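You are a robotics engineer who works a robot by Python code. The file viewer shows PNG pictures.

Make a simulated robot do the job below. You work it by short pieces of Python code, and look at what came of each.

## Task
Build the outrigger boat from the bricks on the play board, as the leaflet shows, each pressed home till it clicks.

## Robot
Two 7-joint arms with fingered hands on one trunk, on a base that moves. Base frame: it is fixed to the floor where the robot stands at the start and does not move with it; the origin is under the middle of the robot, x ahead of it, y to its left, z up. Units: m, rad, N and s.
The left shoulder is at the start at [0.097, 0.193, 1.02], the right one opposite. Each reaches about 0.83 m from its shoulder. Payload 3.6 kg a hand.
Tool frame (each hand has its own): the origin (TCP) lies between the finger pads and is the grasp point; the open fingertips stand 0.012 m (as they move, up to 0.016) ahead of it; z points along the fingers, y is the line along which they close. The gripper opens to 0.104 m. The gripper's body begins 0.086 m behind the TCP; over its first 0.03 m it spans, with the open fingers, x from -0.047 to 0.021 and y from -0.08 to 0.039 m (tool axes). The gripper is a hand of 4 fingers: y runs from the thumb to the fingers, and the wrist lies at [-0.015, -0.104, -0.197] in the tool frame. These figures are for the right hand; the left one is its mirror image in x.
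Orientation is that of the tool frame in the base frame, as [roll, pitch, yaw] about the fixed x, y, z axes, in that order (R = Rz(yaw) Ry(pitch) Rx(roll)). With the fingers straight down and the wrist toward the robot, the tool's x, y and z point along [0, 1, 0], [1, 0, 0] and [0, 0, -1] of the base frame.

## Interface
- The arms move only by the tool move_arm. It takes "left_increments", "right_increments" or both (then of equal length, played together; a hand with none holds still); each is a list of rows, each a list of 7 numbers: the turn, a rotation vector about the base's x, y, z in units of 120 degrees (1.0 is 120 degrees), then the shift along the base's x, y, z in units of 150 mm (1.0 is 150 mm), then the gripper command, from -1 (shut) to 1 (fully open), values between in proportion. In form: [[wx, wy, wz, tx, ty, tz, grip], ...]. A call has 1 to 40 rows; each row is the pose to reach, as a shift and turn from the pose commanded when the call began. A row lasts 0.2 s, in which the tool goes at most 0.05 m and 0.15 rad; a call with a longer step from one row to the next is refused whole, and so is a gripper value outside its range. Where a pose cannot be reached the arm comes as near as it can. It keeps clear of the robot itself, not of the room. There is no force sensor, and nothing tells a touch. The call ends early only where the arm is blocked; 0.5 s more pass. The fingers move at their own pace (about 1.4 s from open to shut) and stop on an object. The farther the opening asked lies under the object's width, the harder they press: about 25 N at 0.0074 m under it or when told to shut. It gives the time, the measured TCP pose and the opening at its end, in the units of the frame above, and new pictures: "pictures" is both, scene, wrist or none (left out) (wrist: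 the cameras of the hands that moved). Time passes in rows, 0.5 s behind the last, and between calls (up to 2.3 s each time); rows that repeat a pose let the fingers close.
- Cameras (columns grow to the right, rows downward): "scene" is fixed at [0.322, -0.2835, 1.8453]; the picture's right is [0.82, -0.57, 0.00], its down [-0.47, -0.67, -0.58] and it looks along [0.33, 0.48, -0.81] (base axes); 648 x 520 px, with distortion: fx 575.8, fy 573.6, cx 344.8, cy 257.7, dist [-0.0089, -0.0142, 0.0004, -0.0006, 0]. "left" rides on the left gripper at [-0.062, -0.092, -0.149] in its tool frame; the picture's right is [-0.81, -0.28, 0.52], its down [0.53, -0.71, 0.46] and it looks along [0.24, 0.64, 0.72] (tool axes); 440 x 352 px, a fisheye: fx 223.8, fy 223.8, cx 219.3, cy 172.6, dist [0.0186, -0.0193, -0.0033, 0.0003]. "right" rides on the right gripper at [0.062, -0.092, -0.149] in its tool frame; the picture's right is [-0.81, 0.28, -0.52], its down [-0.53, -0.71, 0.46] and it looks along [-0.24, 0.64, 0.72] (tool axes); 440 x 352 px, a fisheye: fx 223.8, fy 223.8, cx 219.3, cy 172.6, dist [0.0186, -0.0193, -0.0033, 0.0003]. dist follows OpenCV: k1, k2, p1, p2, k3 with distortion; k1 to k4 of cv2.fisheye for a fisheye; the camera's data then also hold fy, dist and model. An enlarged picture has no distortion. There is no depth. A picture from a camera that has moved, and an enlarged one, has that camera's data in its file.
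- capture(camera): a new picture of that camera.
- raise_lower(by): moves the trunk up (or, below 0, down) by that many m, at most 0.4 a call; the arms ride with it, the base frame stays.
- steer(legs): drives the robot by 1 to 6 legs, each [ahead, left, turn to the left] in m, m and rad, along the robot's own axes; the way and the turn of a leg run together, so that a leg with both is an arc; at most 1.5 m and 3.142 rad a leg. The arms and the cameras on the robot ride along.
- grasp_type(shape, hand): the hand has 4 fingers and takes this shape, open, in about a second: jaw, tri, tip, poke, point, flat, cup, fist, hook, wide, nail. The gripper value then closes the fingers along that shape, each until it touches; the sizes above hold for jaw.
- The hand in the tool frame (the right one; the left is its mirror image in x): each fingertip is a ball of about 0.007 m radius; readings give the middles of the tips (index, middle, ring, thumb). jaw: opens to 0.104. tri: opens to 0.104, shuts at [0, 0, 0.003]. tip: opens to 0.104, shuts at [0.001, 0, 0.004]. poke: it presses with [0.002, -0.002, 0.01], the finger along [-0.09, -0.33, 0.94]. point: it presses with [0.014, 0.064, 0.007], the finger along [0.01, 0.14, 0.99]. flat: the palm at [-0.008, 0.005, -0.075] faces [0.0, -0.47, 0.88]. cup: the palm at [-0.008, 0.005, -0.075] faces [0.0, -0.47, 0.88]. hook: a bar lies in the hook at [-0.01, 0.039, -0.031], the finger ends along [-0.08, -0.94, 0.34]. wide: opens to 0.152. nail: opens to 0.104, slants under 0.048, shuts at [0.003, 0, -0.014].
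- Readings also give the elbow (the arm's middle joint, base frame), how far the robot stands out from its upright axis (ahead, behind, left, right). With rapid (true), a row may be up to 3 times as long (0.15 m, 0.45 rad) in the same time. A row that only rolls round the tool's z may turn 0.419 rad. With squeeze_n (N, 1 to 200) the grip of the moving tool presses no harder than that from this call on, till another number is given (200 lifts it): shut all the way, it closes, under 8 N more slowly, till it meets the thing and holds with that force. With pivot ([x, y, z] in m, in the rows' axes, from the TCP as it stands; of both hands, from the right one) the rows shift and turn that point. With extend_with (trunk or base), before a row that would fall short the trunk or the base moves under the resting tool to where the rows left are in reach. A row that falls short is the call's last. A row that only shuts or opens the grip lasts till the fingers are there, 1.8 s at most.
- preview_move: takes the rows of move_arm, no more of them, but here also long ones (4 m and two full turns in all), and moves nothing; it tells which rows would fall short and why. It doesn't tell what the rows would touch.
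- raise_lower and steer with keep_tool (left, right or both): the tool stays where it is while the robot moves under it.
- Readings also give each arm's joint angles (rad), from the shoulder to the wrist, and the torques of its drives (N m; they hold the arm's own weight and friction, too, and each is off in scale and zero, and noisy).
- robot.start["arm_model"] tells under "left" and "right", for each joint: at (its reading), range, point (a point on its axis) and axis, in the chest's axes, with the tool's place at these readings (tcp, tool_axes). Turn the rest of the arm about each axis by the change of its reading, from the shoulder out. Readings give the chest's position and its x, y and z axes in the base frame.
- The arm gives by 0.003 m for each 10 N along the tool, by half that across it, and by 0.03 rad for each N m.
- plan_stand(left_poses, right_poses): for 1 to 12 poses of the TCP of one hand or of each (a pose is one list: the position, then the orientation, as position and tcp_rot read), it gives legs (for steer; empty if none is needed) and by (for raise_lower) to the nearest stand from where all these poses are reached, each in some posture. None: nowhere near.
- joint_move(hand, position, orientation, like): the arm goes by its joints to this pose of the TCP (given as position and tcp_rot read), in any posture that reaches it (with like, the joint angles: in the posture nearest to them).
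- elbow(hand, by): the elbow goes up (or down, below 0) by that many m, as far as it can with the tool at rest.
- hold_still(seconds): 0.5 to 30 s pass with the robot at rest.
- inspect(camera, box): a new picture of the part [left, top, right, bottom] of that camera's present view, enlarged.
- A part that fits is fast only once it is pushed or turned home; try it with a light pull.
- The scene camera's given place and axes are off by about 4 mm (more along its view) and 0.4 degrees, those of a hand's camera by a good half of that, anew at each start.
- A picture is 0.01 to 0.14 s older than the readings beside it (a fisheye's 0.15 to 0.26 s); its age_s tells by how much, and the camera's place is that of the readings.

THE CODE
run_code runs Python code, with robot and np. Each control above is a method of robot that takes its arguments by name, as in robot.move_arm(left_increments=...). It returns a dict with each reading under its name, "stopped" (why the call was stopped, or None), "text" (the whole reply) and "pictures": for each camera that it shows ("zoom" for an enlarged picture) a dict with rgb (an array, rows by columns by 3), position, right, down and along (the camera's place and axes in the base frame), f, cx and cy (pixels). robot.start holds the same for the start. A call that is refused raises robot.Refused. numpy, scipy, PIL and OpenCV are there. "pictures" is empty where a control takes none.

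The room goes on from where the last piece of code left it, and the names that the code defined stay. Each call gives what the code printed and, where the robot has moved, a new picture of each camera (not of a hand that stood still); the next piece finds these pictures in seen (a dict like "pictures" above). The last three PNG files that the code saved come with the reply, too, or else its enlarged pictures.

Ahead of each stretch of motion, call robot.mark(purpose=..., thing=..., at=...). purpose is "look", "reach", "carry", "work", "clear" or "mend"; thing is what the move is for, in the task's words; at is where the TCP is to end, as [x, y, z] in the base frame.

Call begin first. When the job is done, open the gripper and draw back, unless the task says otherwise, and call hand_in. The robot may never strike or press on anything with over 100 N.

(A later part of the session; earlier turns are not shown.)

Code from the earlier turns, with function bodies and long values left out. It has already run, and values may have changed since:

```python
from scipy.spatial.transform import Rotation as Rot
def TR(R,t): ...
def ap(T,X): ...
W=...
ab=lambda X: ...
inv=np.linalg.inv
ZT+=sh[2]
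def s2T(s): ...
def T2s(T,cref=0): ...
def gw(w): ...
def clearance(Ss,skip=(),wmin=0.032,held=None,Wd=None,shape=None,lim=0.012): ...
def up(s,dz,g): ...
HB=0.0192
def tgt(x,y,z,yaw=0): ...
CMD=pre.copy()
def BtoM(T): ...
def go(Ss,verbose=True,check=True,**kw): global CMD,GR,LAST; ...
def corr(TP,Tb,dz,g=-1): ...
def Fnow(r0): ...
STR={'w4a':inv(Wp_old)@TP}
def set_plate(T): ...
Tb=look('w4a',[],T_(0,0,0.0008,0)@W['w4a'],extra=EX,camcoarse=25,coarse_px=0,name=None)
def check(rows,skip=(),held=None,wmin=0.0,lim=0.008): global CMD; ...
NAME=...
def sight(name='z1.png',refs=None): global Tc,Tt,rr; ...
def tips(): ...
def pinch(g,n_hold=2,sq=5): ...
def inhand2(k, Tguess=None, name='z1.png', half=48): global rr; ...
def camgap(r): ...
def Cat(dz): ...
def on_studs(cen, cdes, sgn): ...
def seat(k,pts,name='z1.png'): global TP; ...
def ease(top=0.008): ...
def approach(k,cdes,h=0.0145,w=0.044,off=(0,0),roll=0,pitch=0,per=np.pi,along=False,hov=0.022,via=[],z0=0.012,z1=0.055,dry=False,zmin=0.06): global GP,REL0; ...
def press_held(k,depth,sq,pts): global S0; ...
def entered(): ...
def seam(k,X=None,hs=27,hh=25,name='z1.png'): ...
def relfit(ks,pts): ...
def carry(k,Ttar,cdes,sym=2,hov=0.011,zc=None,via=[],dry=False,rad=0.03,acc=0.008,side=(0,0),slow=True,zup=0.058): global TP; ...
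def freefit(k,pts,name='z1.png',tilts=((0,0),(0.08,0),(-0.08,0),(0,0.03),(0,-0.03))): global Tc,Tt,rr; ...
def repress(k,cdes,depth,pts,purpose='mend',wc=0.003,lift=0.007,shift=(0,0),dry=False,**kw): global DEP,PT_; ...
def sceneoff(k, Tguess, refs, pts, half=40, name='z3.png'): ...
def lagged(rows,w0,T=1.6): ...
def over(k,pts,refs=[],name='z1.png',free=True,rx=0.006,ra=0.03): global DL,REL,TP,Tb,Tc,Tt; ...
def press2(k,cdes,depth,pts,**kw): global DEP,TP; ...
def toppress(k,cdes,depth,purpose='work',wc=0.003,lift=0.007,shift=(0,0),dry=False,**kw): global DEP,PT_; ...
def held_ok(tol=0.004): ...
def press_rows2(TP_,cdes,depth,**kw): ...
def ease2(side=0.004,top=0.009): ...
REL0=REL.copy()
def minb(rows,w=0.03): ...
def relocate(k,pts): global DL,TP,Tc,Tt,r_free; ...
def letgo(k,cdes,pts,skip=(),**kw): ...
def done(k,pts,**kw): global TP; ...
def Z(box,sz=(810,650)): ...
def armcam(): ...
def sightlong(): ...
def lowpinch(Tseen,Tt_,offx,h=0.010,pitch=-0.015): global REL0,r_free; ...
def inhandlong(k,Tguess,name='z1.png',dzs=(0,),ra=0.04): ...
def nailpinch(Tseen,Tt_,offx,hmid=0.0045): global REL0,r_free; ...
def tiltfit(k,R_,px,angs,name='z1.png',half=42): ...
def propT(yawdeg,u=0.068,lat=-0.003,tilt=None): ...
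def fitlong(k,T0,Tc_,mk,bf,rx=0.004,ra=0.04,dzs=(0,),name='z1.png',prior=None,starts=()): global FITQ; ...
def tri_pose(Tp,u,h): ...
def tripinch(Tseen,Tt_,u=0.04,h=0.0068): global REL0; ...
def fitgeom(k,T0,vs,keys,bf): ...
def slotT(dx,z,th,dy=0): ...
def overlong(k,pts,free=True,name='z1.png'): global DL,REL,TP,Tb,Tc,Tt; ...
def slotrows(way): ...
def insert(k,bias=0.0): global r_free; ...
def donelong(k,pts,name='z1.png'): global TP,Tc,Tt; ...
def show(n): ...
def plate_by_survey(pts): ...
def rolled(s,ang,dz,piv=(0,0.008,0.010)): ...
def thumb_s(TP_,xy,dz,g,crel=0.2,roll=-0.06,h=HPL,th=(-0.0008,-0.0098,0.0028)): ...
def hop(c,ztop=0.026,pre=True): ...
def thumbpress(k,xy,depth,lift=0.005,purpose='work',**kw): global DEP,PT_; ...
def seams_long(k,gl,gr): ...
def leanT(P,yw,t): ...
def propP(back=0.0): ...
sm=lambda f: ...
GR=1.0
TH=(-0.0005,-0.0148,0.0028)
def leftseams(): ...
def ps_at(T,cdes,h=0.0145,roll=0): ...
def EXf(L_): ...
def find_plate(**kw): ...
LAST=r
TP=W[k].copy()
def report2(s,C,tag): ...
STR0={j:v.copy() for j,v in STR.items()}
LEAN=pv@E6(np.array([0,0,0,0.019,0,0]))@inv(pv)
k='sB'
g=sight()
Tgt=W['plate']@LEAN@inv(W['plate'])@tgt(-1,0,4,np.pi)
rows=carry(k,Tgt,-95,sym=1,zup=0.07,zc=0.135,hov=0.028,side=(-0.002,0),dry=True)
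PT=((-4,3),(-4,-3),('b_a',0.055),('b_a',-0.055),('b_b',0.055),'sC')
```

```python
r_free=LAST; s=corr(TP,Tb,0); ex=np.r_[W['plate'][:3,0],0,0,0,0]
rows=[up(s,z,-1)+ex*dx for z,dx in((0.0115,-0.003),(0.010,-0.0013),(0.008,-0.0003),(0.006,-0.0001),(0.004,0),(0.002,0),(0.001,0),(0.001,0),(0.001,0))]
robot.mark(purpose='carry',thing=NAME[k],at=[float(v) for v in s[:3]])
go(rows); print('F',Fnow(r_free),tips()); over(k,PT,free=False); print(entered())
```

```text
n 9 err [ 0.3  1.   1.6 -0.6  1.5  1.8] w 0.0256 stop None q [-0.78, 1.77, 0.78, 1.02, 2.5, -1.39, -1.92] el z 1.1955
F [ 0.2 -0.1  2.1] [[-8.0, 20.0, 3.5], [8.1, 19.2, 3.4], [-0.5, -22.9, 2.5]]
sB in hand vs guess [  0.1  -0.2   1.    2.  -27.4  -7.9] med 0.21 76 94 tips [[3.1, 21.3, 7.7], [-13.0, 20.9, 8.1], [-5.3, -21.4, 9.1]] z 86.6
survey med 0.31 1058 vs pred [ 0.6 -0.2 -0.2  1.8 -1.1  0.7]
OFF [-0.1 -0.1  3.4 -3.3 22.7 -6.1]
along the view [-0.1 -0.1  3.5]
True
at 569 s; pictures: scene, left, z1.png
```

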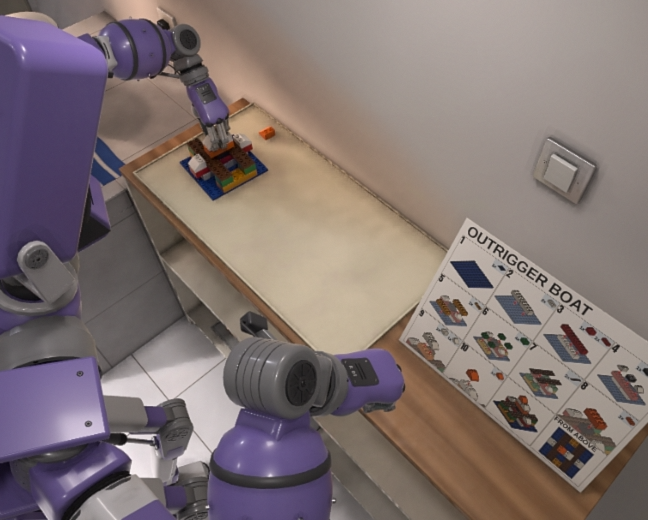

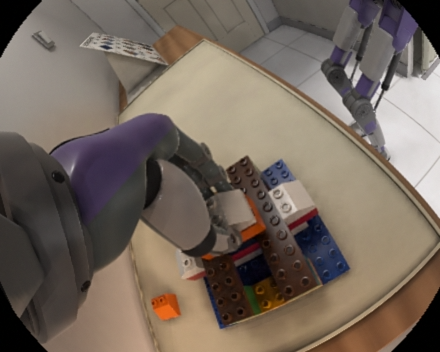

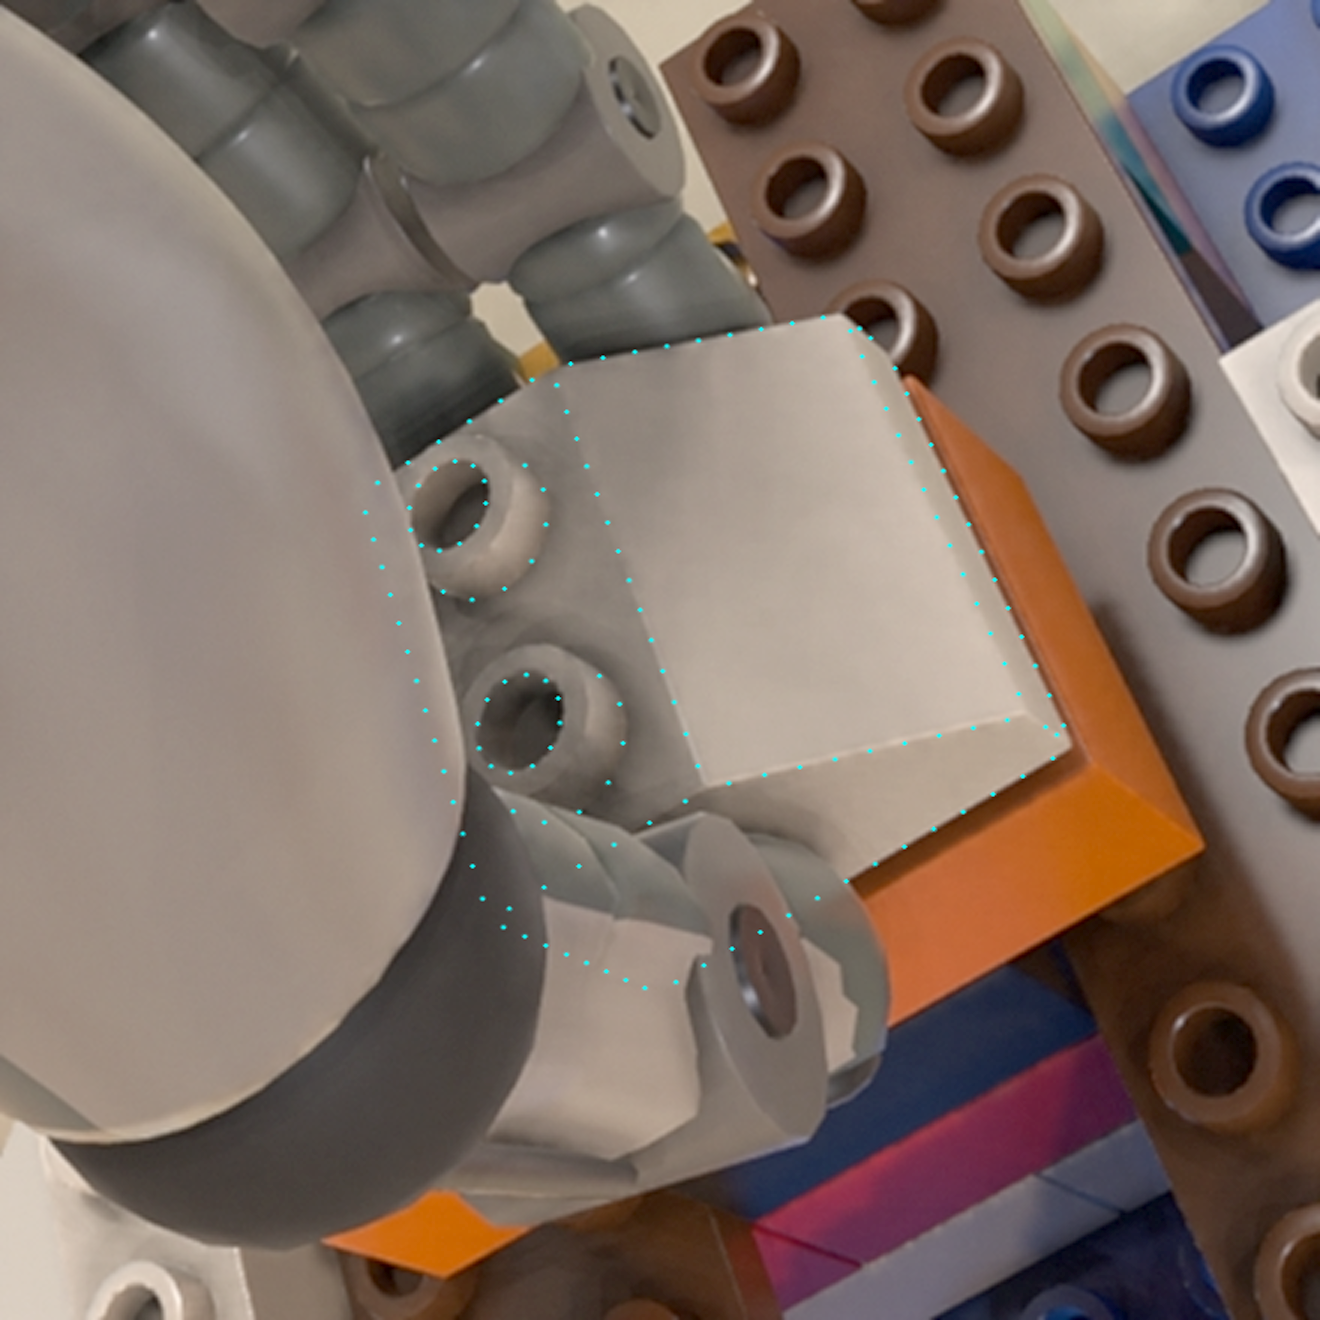

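```python
S0=CMD.copy(); ey=np.r_[W['plate'][:3,1],0,0,0,0]; depth=0.0105
def pr_(z,f):
    s=up(S0,-z,-1)+ey*0.001*f; T=s2T(s); P=ap(T,[0,0,0.012]); Rm=Rot.from_rotvec(W['plate'][:3,:3]@[-0.012*f,-0.02*f,0]).as_matrix()
    return np.r_[T2s(TR(Rm@T[:3,:3],P+Rm@(T[:3,3]-P)),S0[3]),-1]
rows=[pr_(0,0)]*2+[pr_(0.002,.2),pr_(0.005,.5),pr_(0.008,.8)]+[pr_(depth,1)]*4
robot.mark(purpose='work',thing=NAME[k],at=[float(v) for v in rows[-1][:3]])
go(rows,squeeze_n=14); print('F',Fnow(r_free),tips())
for j in('k2','o4','w2'): STR[j]=STR0[j].copy()
STR[k]=inv(W['plate'])@tgt(-1,0,4,np.pi); set_plate(W['plate'])
T=done(k,PT,tilts=((0,0),(0.02,0),(0,0.03),(0,-0.03))); T=freefit('o4',PT,name=None,tilts=((0,0),(0.025,0)))
seam(k,X=W[k][:3,3]+W['plate'][:3,:3]@[0,0,-0.008],hs=22,hh=30,name='z3.png')
```

```text
n 9 err [ 0.2 -0.3  6.1  4.3  3.2 -3.7] w 0.0255 stop None q [-0.8, 1.77, 0.78, 1.02, 2.54, -1.37, -1.95] el z 1.1932
F [-2.3  1.7 14.7] [[-9.4, 18.6, 3.6], [8.1, 19.2, 3.4], [0.7, -22.3, 3.0]]
plate moved [-0.8  1.  10. ] score 1.31
survey med 0.3 1041 vs pred [ 1.8  0.6  0.4 -0.4 -7.3 -4.5]
plate shift [ 0.2 -0.6 -6.7]
survey med 0.3 1048 vs pred [ 1.   0.9  0.7  3.  -4.1  0.4]
sB FREE [ -0.1  -0.4   0.5   2.1  32.5 -10.1] 75 93 tips(plate axes) [[-4.0, -20.4, 5.9], [13.5, -21.5, 6.4], [7.1, 20.2, 6.8]]
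survey med 0.31 1049 vs pred [ 1.   0.9  0.7  3.1 -4.1  0.4]
o4 FREE [-0.2  0.4  1.4 17.5  3.2 -4.2] 49 61 tips(plate axes) [[-20.0, -20.4, 25.1], [-2.5, -21.5, 25.6], [-8.9, 20.2, 26.0]]
at 571 s; pictures: scene, left, z2.png, z1.png, z3.png
```

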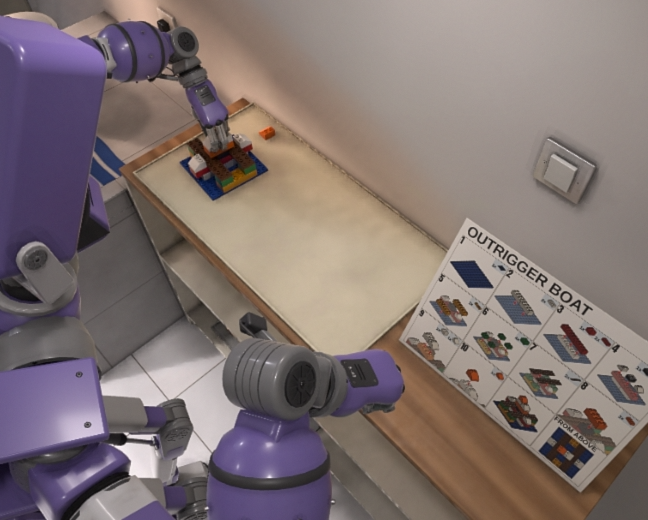

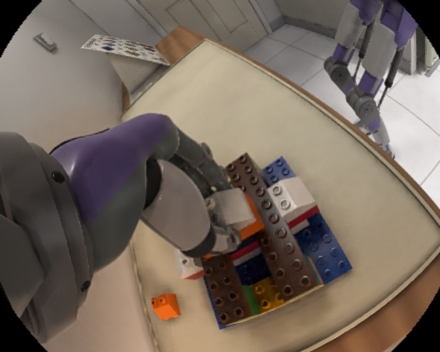

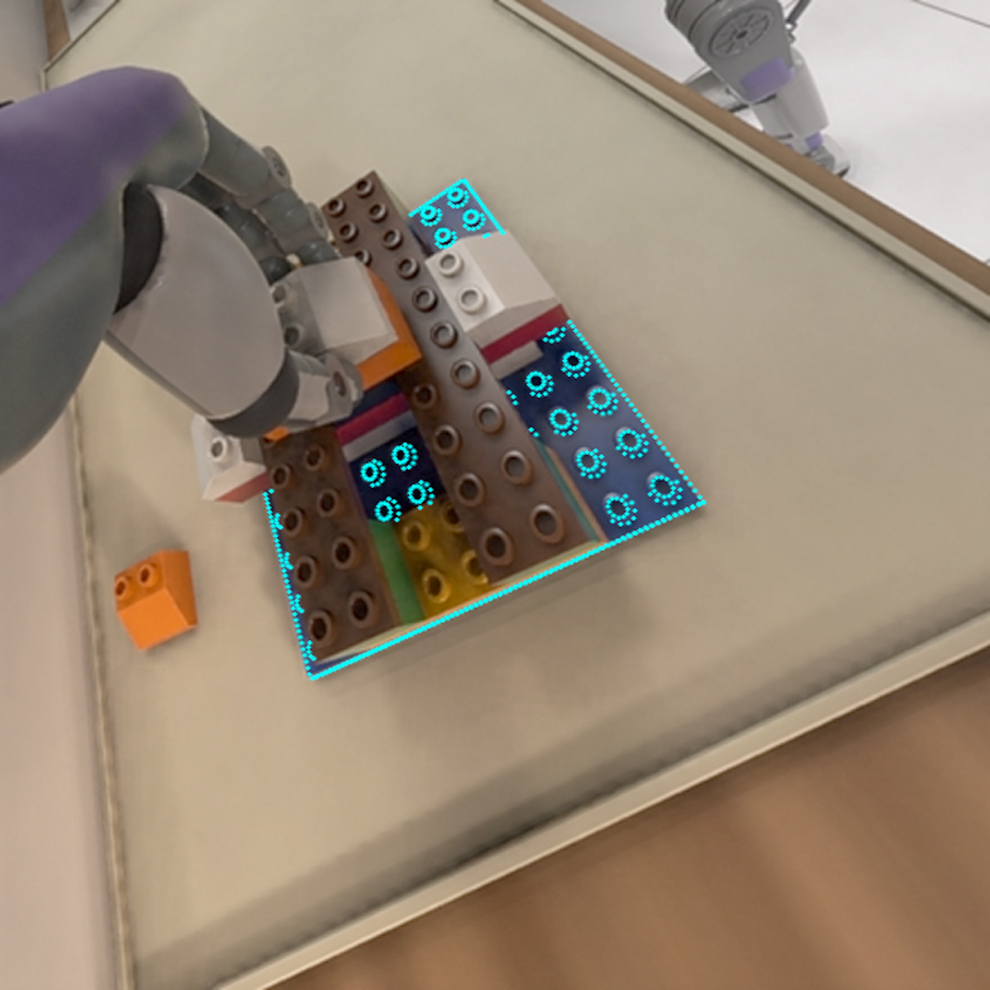

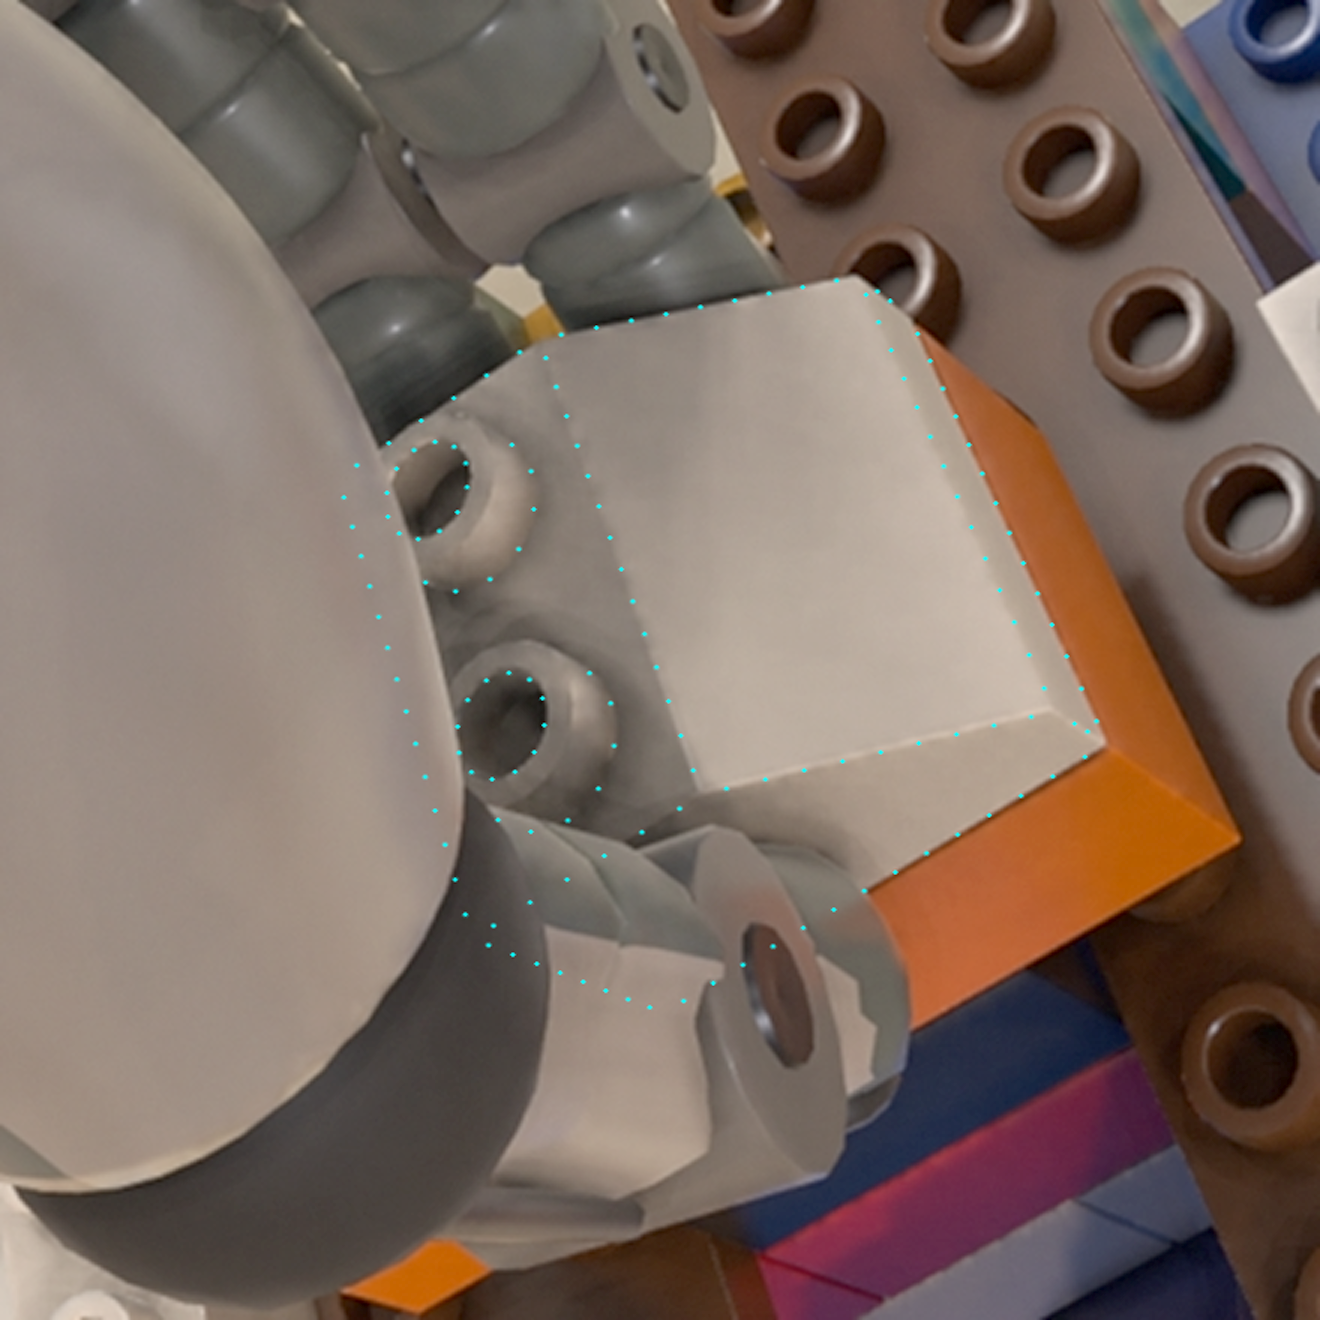

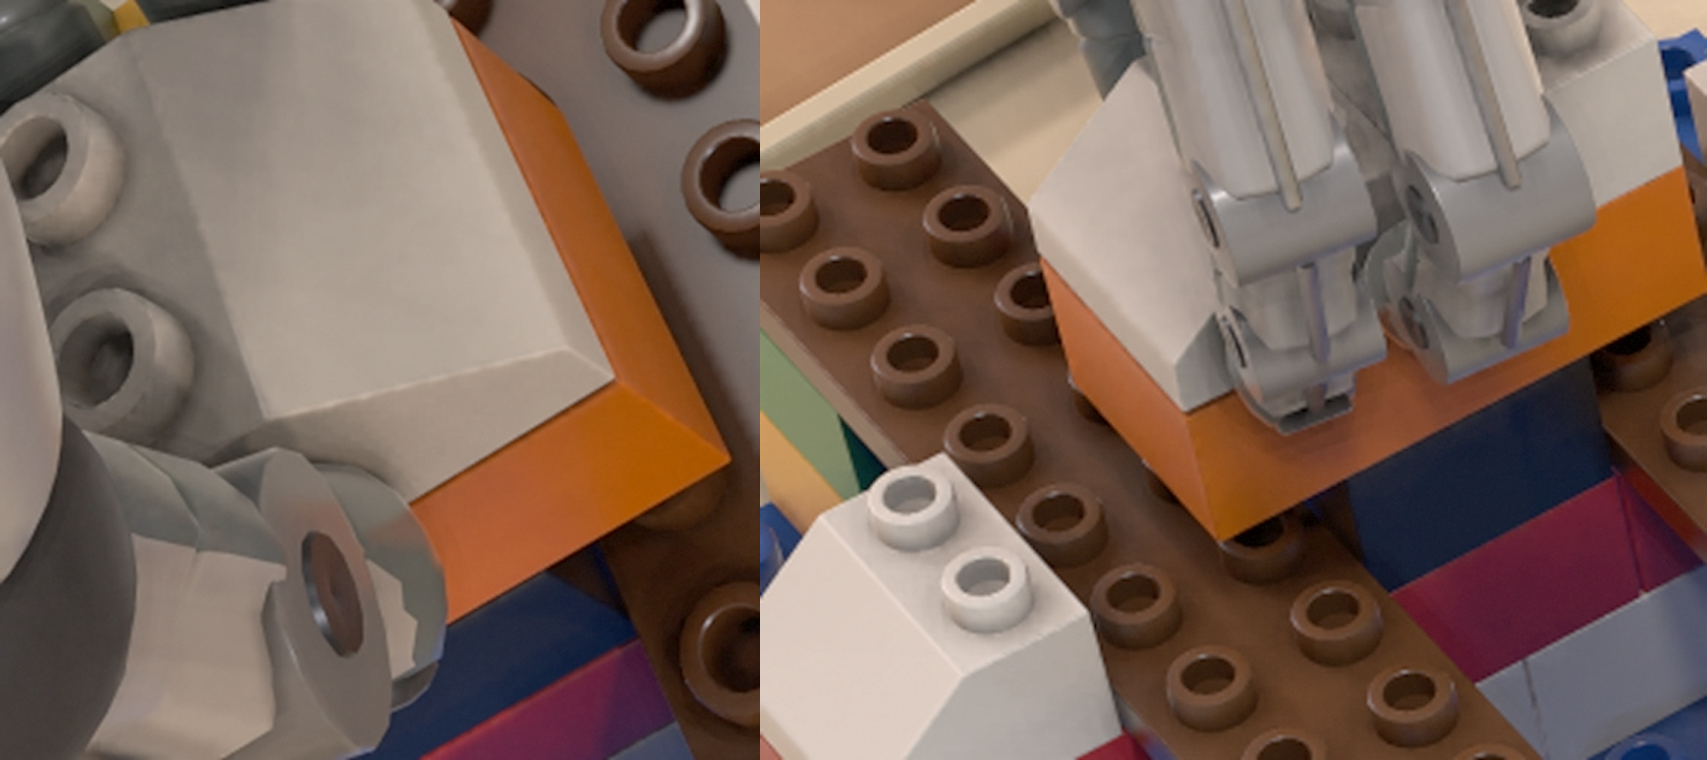

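```python
S1=CMD.copy()
def pr2(z,ang):
    s=up(S1,-z,-1); T=s2T(s); P=W[k][:3,3]+W['plate'][:3,:3]@[0.0157,0,0]+[0,0,-0.0065-z]; Rm=Rot.from_rotvec(W['plate'][:3,1]*ang).as_matrix()
    return np.r_[T2s(TR(Rm@T[:3,:3],P+Rm@(T[:3,3]-P)),S1[3]),-1]
rows=[pr2(0.001,-0.018),pr2(0.0023,-0.036)]+[pr2(0.003,-0.05)]*4
print(((rows[-1][:6]-S1)*1e3).round(1))
robot.mark(purpose='work',thing=NAME[k],at=[float(v) for v in rows[-1][:3]])
go(rows,squeeze_n=16); print('F',Fnow(r_free),tips())
T=done(k,PT,tilts=((0,0),(0.02,0),(0,0.03),(0,-0.03)))
seam(k,X=W[k][:3,3]+W['plate'][:3,:3]@[0,0,-0.008],hs=22,hh=30,name='z3.png')
```

```text
[-0.5 -0.  -3.6 -0.  50.   1.3]
n 6 err [ 0.8 -0.3  6.3  2.4  3.2 -2. ] w 0.0262 stop None q [-0.78, 1.72, 0.79, 1.08, 2.5, -1.32, -1.96] el z 1.1921
F [-1.1  1.6 12.1] [[-9.0, 17.9, 3.8], [9.3, 17.9, 3.5], [-0.5, -23.2, 2.9]]
plate moved [ 0.  -0.5  5. ] score 1.39
survey med 0.28 1189 vs pred [ 1.1 -0.9  0.4 -4.8 -6.2 -2. ]
plate shift [-0.1  0.  -6.8]
survey med 0.28 1179 vs pred [ 0.9 -0.1  0.2 -0.6 -3.5  2.3]
sB FREE [-0.2 -0.   0.6 -6.1 26.6 -5.8] 77 85 tips(plate axes) [[-3.8, -19.7, 1.1], [14.5, -20.2, 2.6], [5.6, 21.2, 2.9]]
at 572 s; pictures: scene, left, z2.png, z1.png, z3.png
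```

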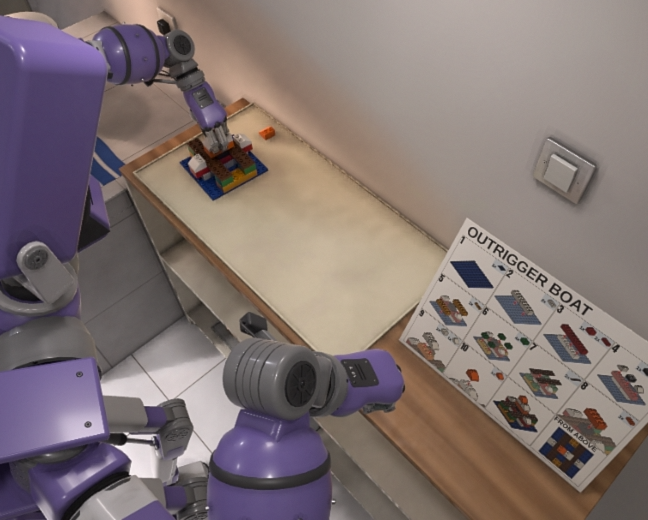

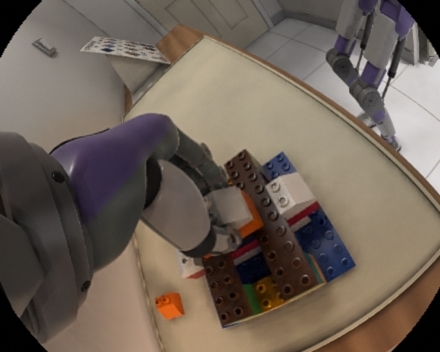

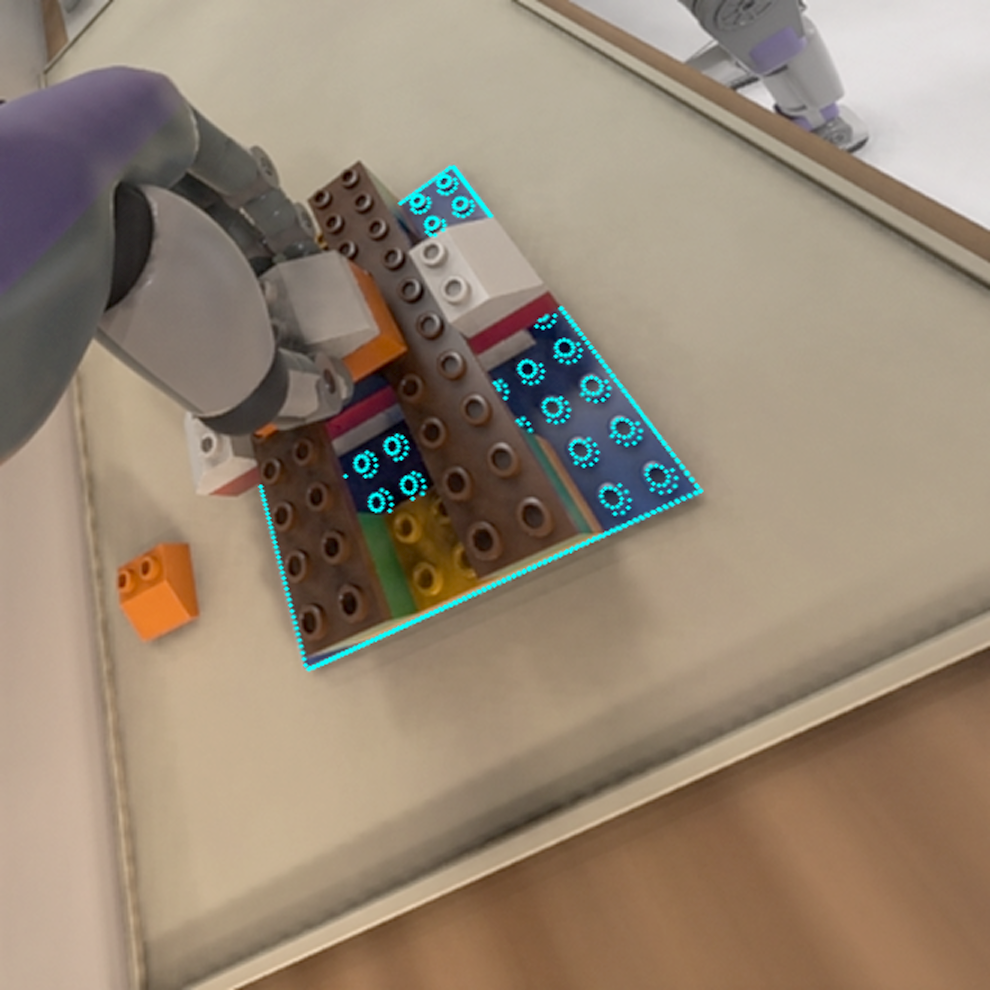

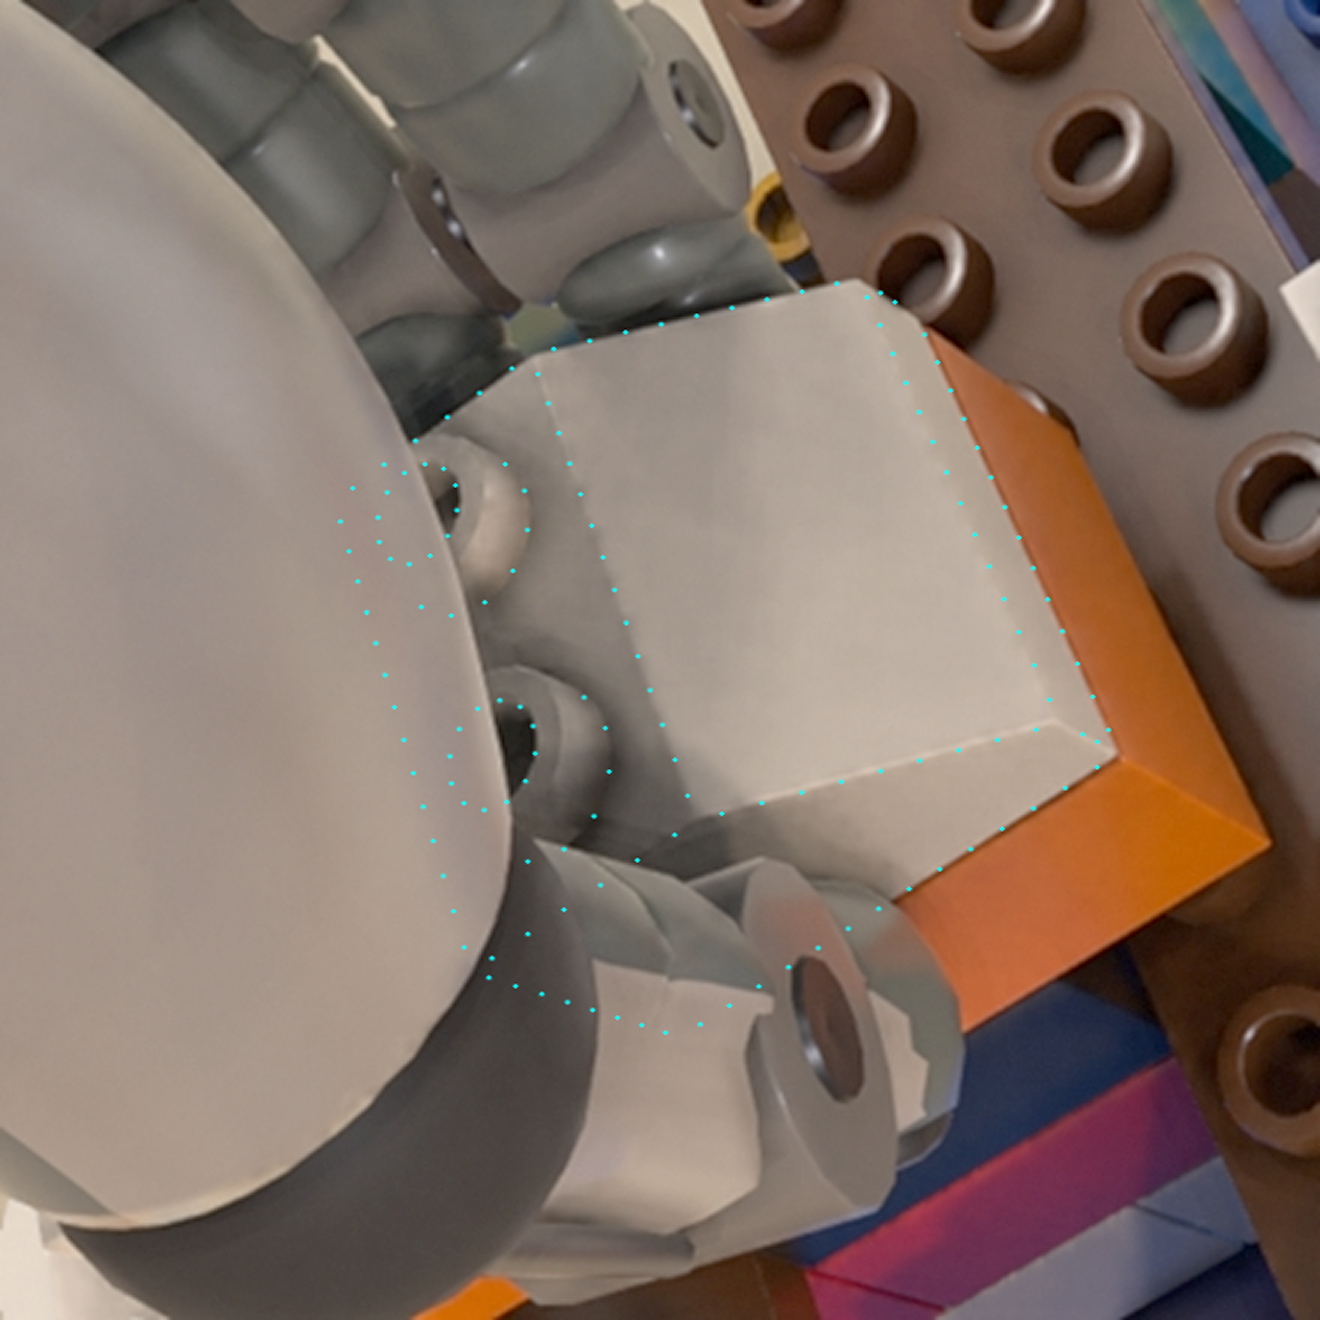

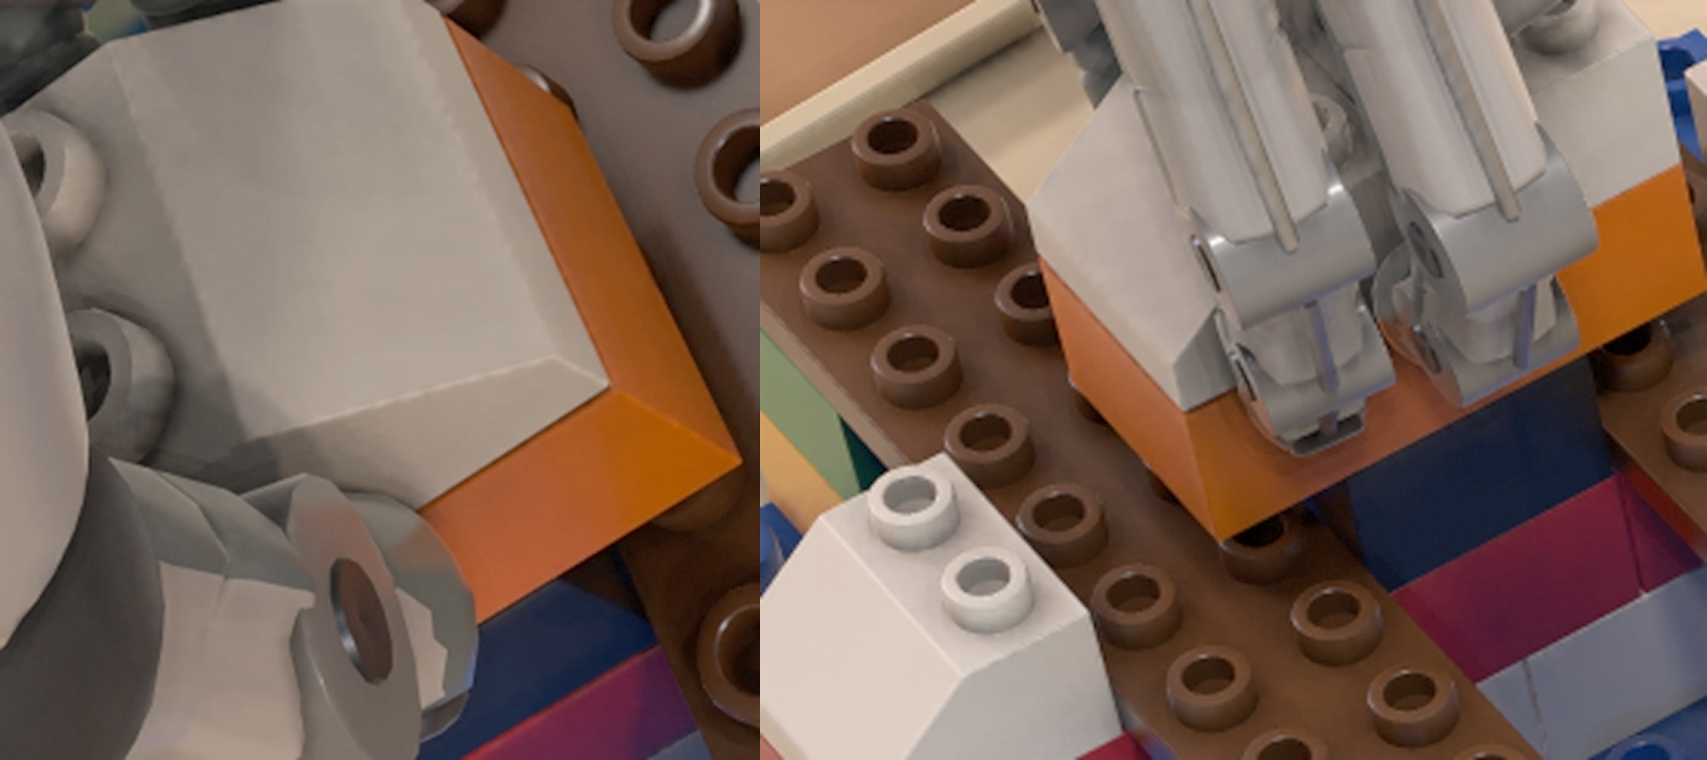

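```python
TP=W[k].copy(); gc=gw(0.014); KW=dict(crel=-np.pi/2,roll=0.0,h=HB)
top=thumb_s(TP,(0.0055,0.0),0.0075,gc,th=TH,**KW)
c0=up(CMD,0.0058,-1); c1=up(c0,0,gw(0.042)); H=top[2]-c1[2]
rows=[up(CMD,0.003,-1),up(c0,0,gw(0.031)),c1,up(c1,H*.15,gw(0.042)),up(c1,H*.45,gw(0.042)),up(c1,H*.8,gw(0.042)),up(c1,H,gw(0.042))]; s0=up(c1,H,gc)
rows+=[s0+(top-s0)*f for f in(0.2,0.6,0.9,1,1,1)]
lg=lagged(rows,LAST['left_width'])
print(clearance([np.r_[T2s(BtoM(s2T(s)),s[3]),s[6]] for s in lg[2:]],wmin=0,lim=0.008),((top-c1)*1e3).round(1),check(rows)[2])
print(clearance([np.r_[T2s(BtoM(s2T(s)),s[3]),s[6]] for s in [thumb_s(TP,(0.0055,0),-0.004,gc,th=TH,**KW)]],wmin=0,skip=[k],lim=0.01))
robot.mark(purpose='work',thing=NAME[k],at=[float(v) for v in top[:3]])
go(rows,squeeze_n=200); print(tips()); relocate(k,PT)
T=freefit(k,PT,tilts=((0,0),(0.02,0),(0,0.03),(0,-0.03))); T=freefit('w2',PT,name=None,tilts=((0,0),(0.025,0)))
seam(k,X=W[k][:3,3]+W['plate'][:3,:3]@[0,0,-0.008],hs=22,hh=30,name='z3.png')
```

```text
{'w2': 6.0, 'o4': 2.9, 'sB': 2.4} [   1.6  -13.7   36.9   29.7  -59.4  -10.6 -538.5] every row is in reach
{'w2': 5.4}
n 13 err [ 0.3 -1.3 -0.2  3.7 -2.4 -2.6] w 0.0126 stop None q [-0.66, 1.71, 0.81, 1.12, 2.43, -1.41, -1.79] el z 1.197
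[[-8.7, 12.8, 5.0], [10.2, 12.7, 4.0], [0.1, -11.3, 1.8]]
plate moved [ 0.8 -0.  15. ] score 1.19
survey med 0.27 1093 vs pred [  1.   -0.6   0.   -6.1  -8.4 -10.1]
plate shift [ -0.2  -0.4 -14.3]
survey med 0.26 1083 vs pred [ 0.4  0.4 -0.1  1.7 -1.5  0.4]
DL [ 0.4 -0.1 -0.2  5.4  1.   2.9] tips [[-3.6, -28.8, 37.4], [15.3, -28.6, 38.4], [5.1, -4.6, 40.4]]
survey med 0.26 1094 vs pred [ 0.4  0.4 -0.1  1.6 -1.5  0.4]
sB FREE [-0.1 -0.1  0.6  9.  38.5 -6.3] 79 106 tips(plate axes) [[-3.6, -28.8, 37.4], [15.3, -28.6, 38.4], [5.1, -4.6, 40.4]]
survey med 0.27 1083 vs pred [ 0.4  0.4 -0.1  1.7 -1.5  0.4]
w2 FREE [ 0.2 -0.3 -0.3  7.6  3.6 -8.1] 59 62 tips(plate axes) [[-35.6, -28.8, 37.4], [-16.7, -28.6, 38.4], [-26.9, -4.6, 40.4]]
at 576 s; pictures: scene, left, z2.png, z1.png, z3.png
```

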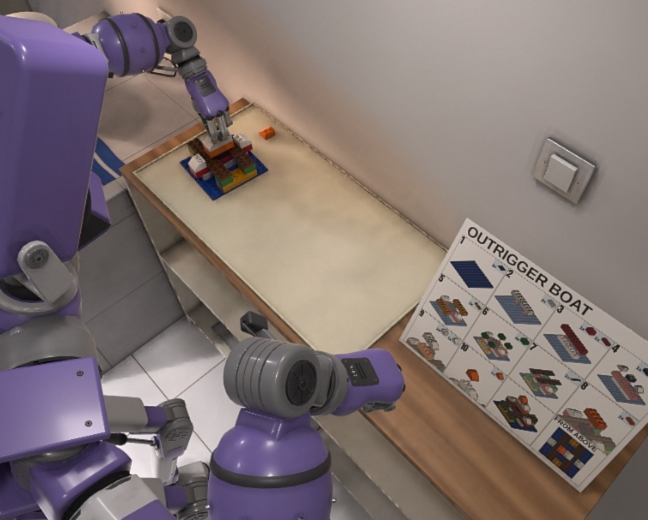

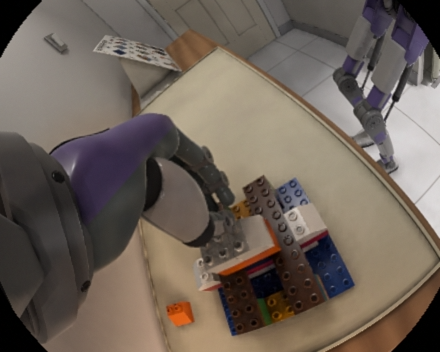

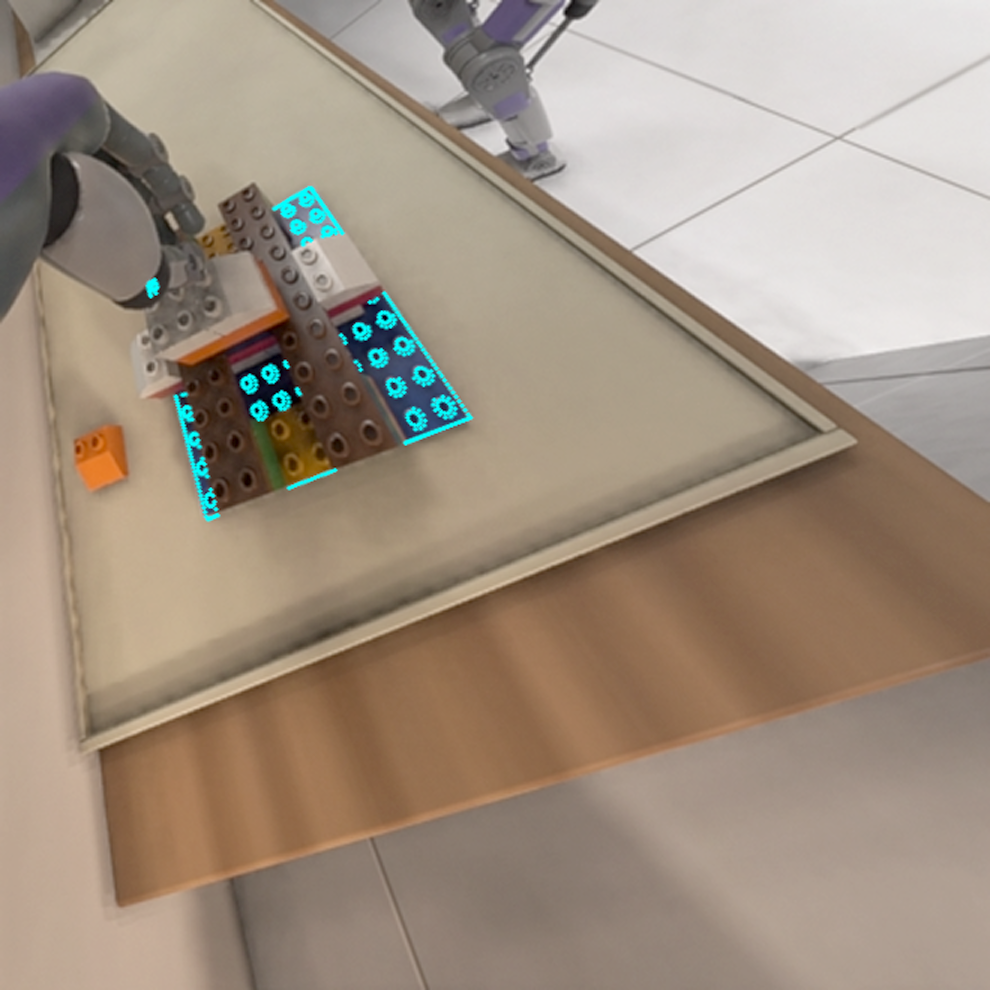

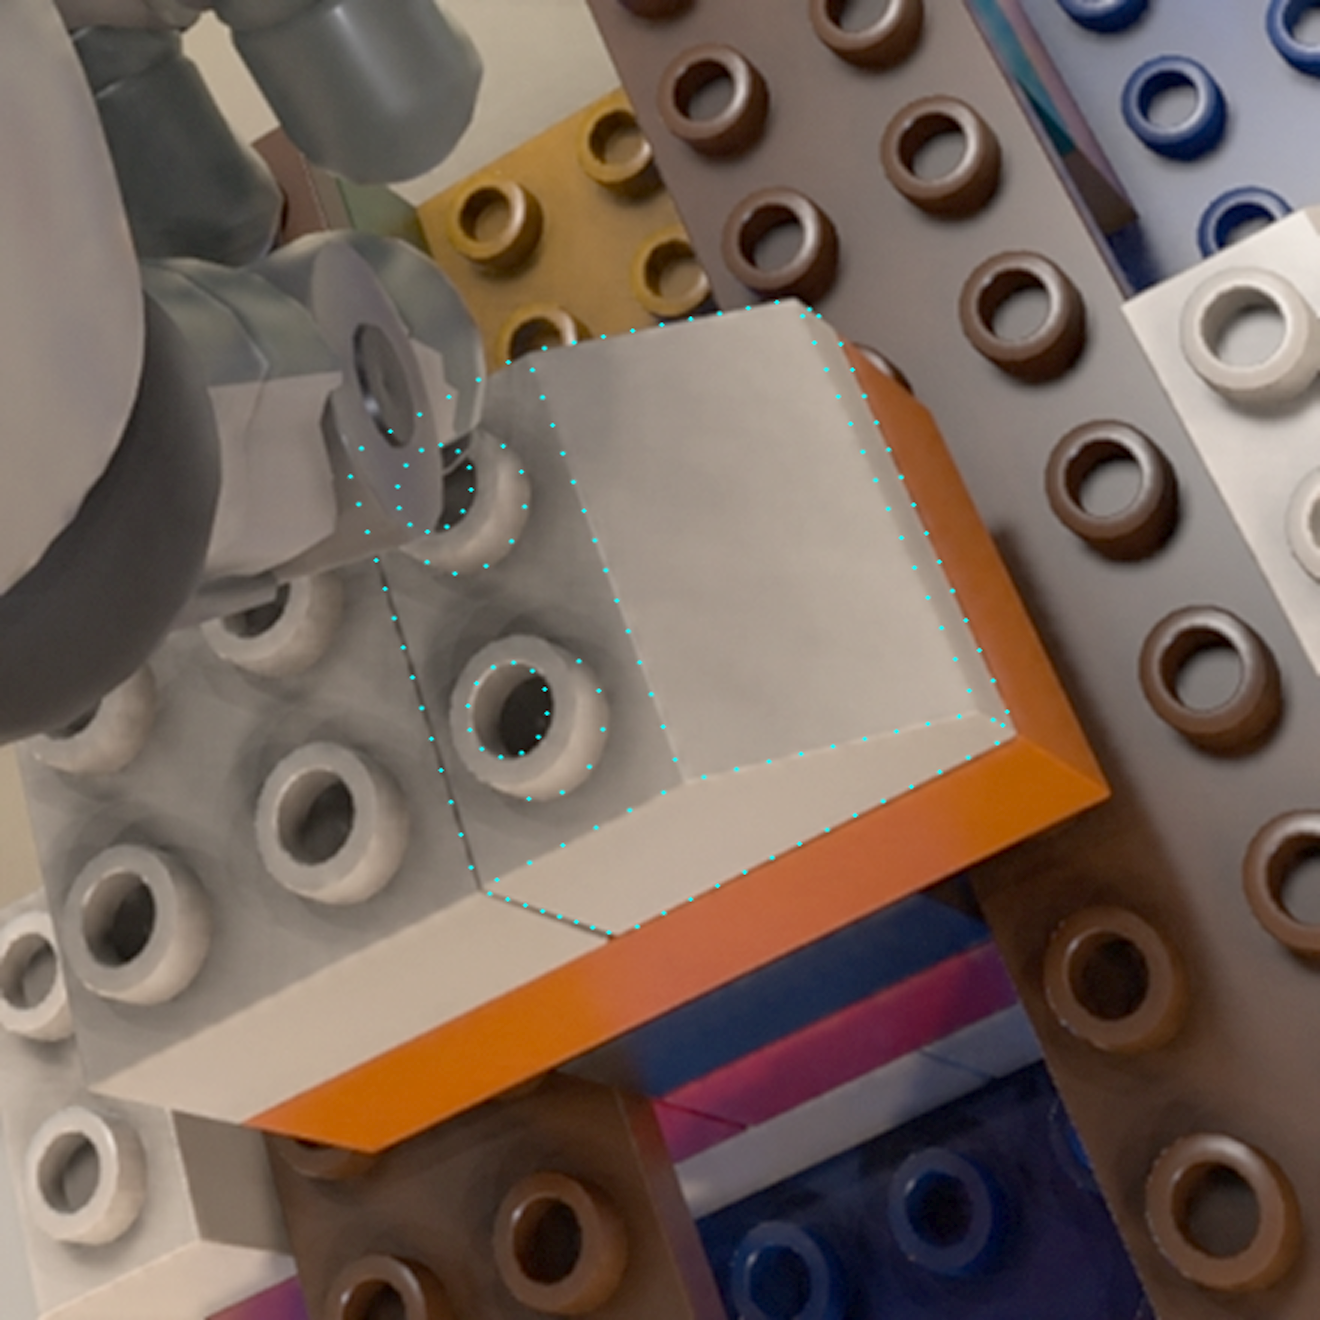

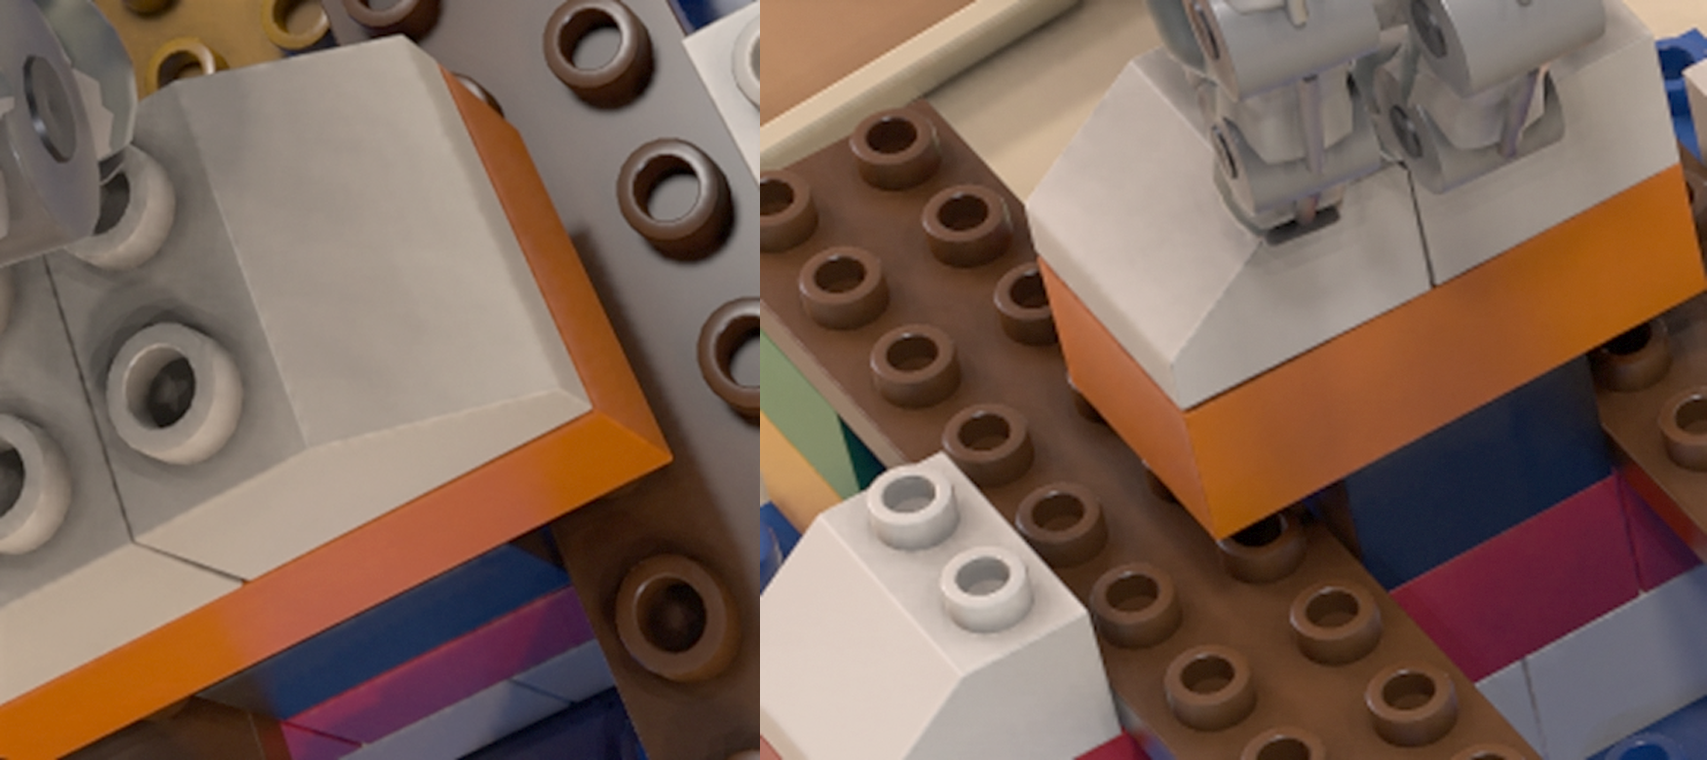

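```python
pv_=robot.preview_move(left_increments=[[0,0,0,0,0,0,GR]]); print(pv_['text']); print([k_ for k_ in pv_])
print((ap(s2T(CMD),np.array(LAST['left_fingertips']))).round(4).tolist())
r=robot.capture(camera='left'); print([k_ for k_ in r])
```

```text
every row is in reach
left fingertips at the last pose, as now bent (base frame): [[0.631, 0.684, 0.93], [0.649, 0.686, 0.93], [0.664, 0.707, 0.989], [0.638, 0.71, 0.932]]
['stopped', 'text', 'every row is in reach', 'left fingertips at the last pose, as now bent (base frame)', 'pictures']
[[0.6316, 0.6848, 0.9284], [0.6505, 0.6863, 0.9295], [0.6635, 0.7061, 0.9889], [0.6387, 0.7095, 0.9317]]
['stopped', 'text', 'taken', 'pictures']
at 576 s; pictures: scene
```

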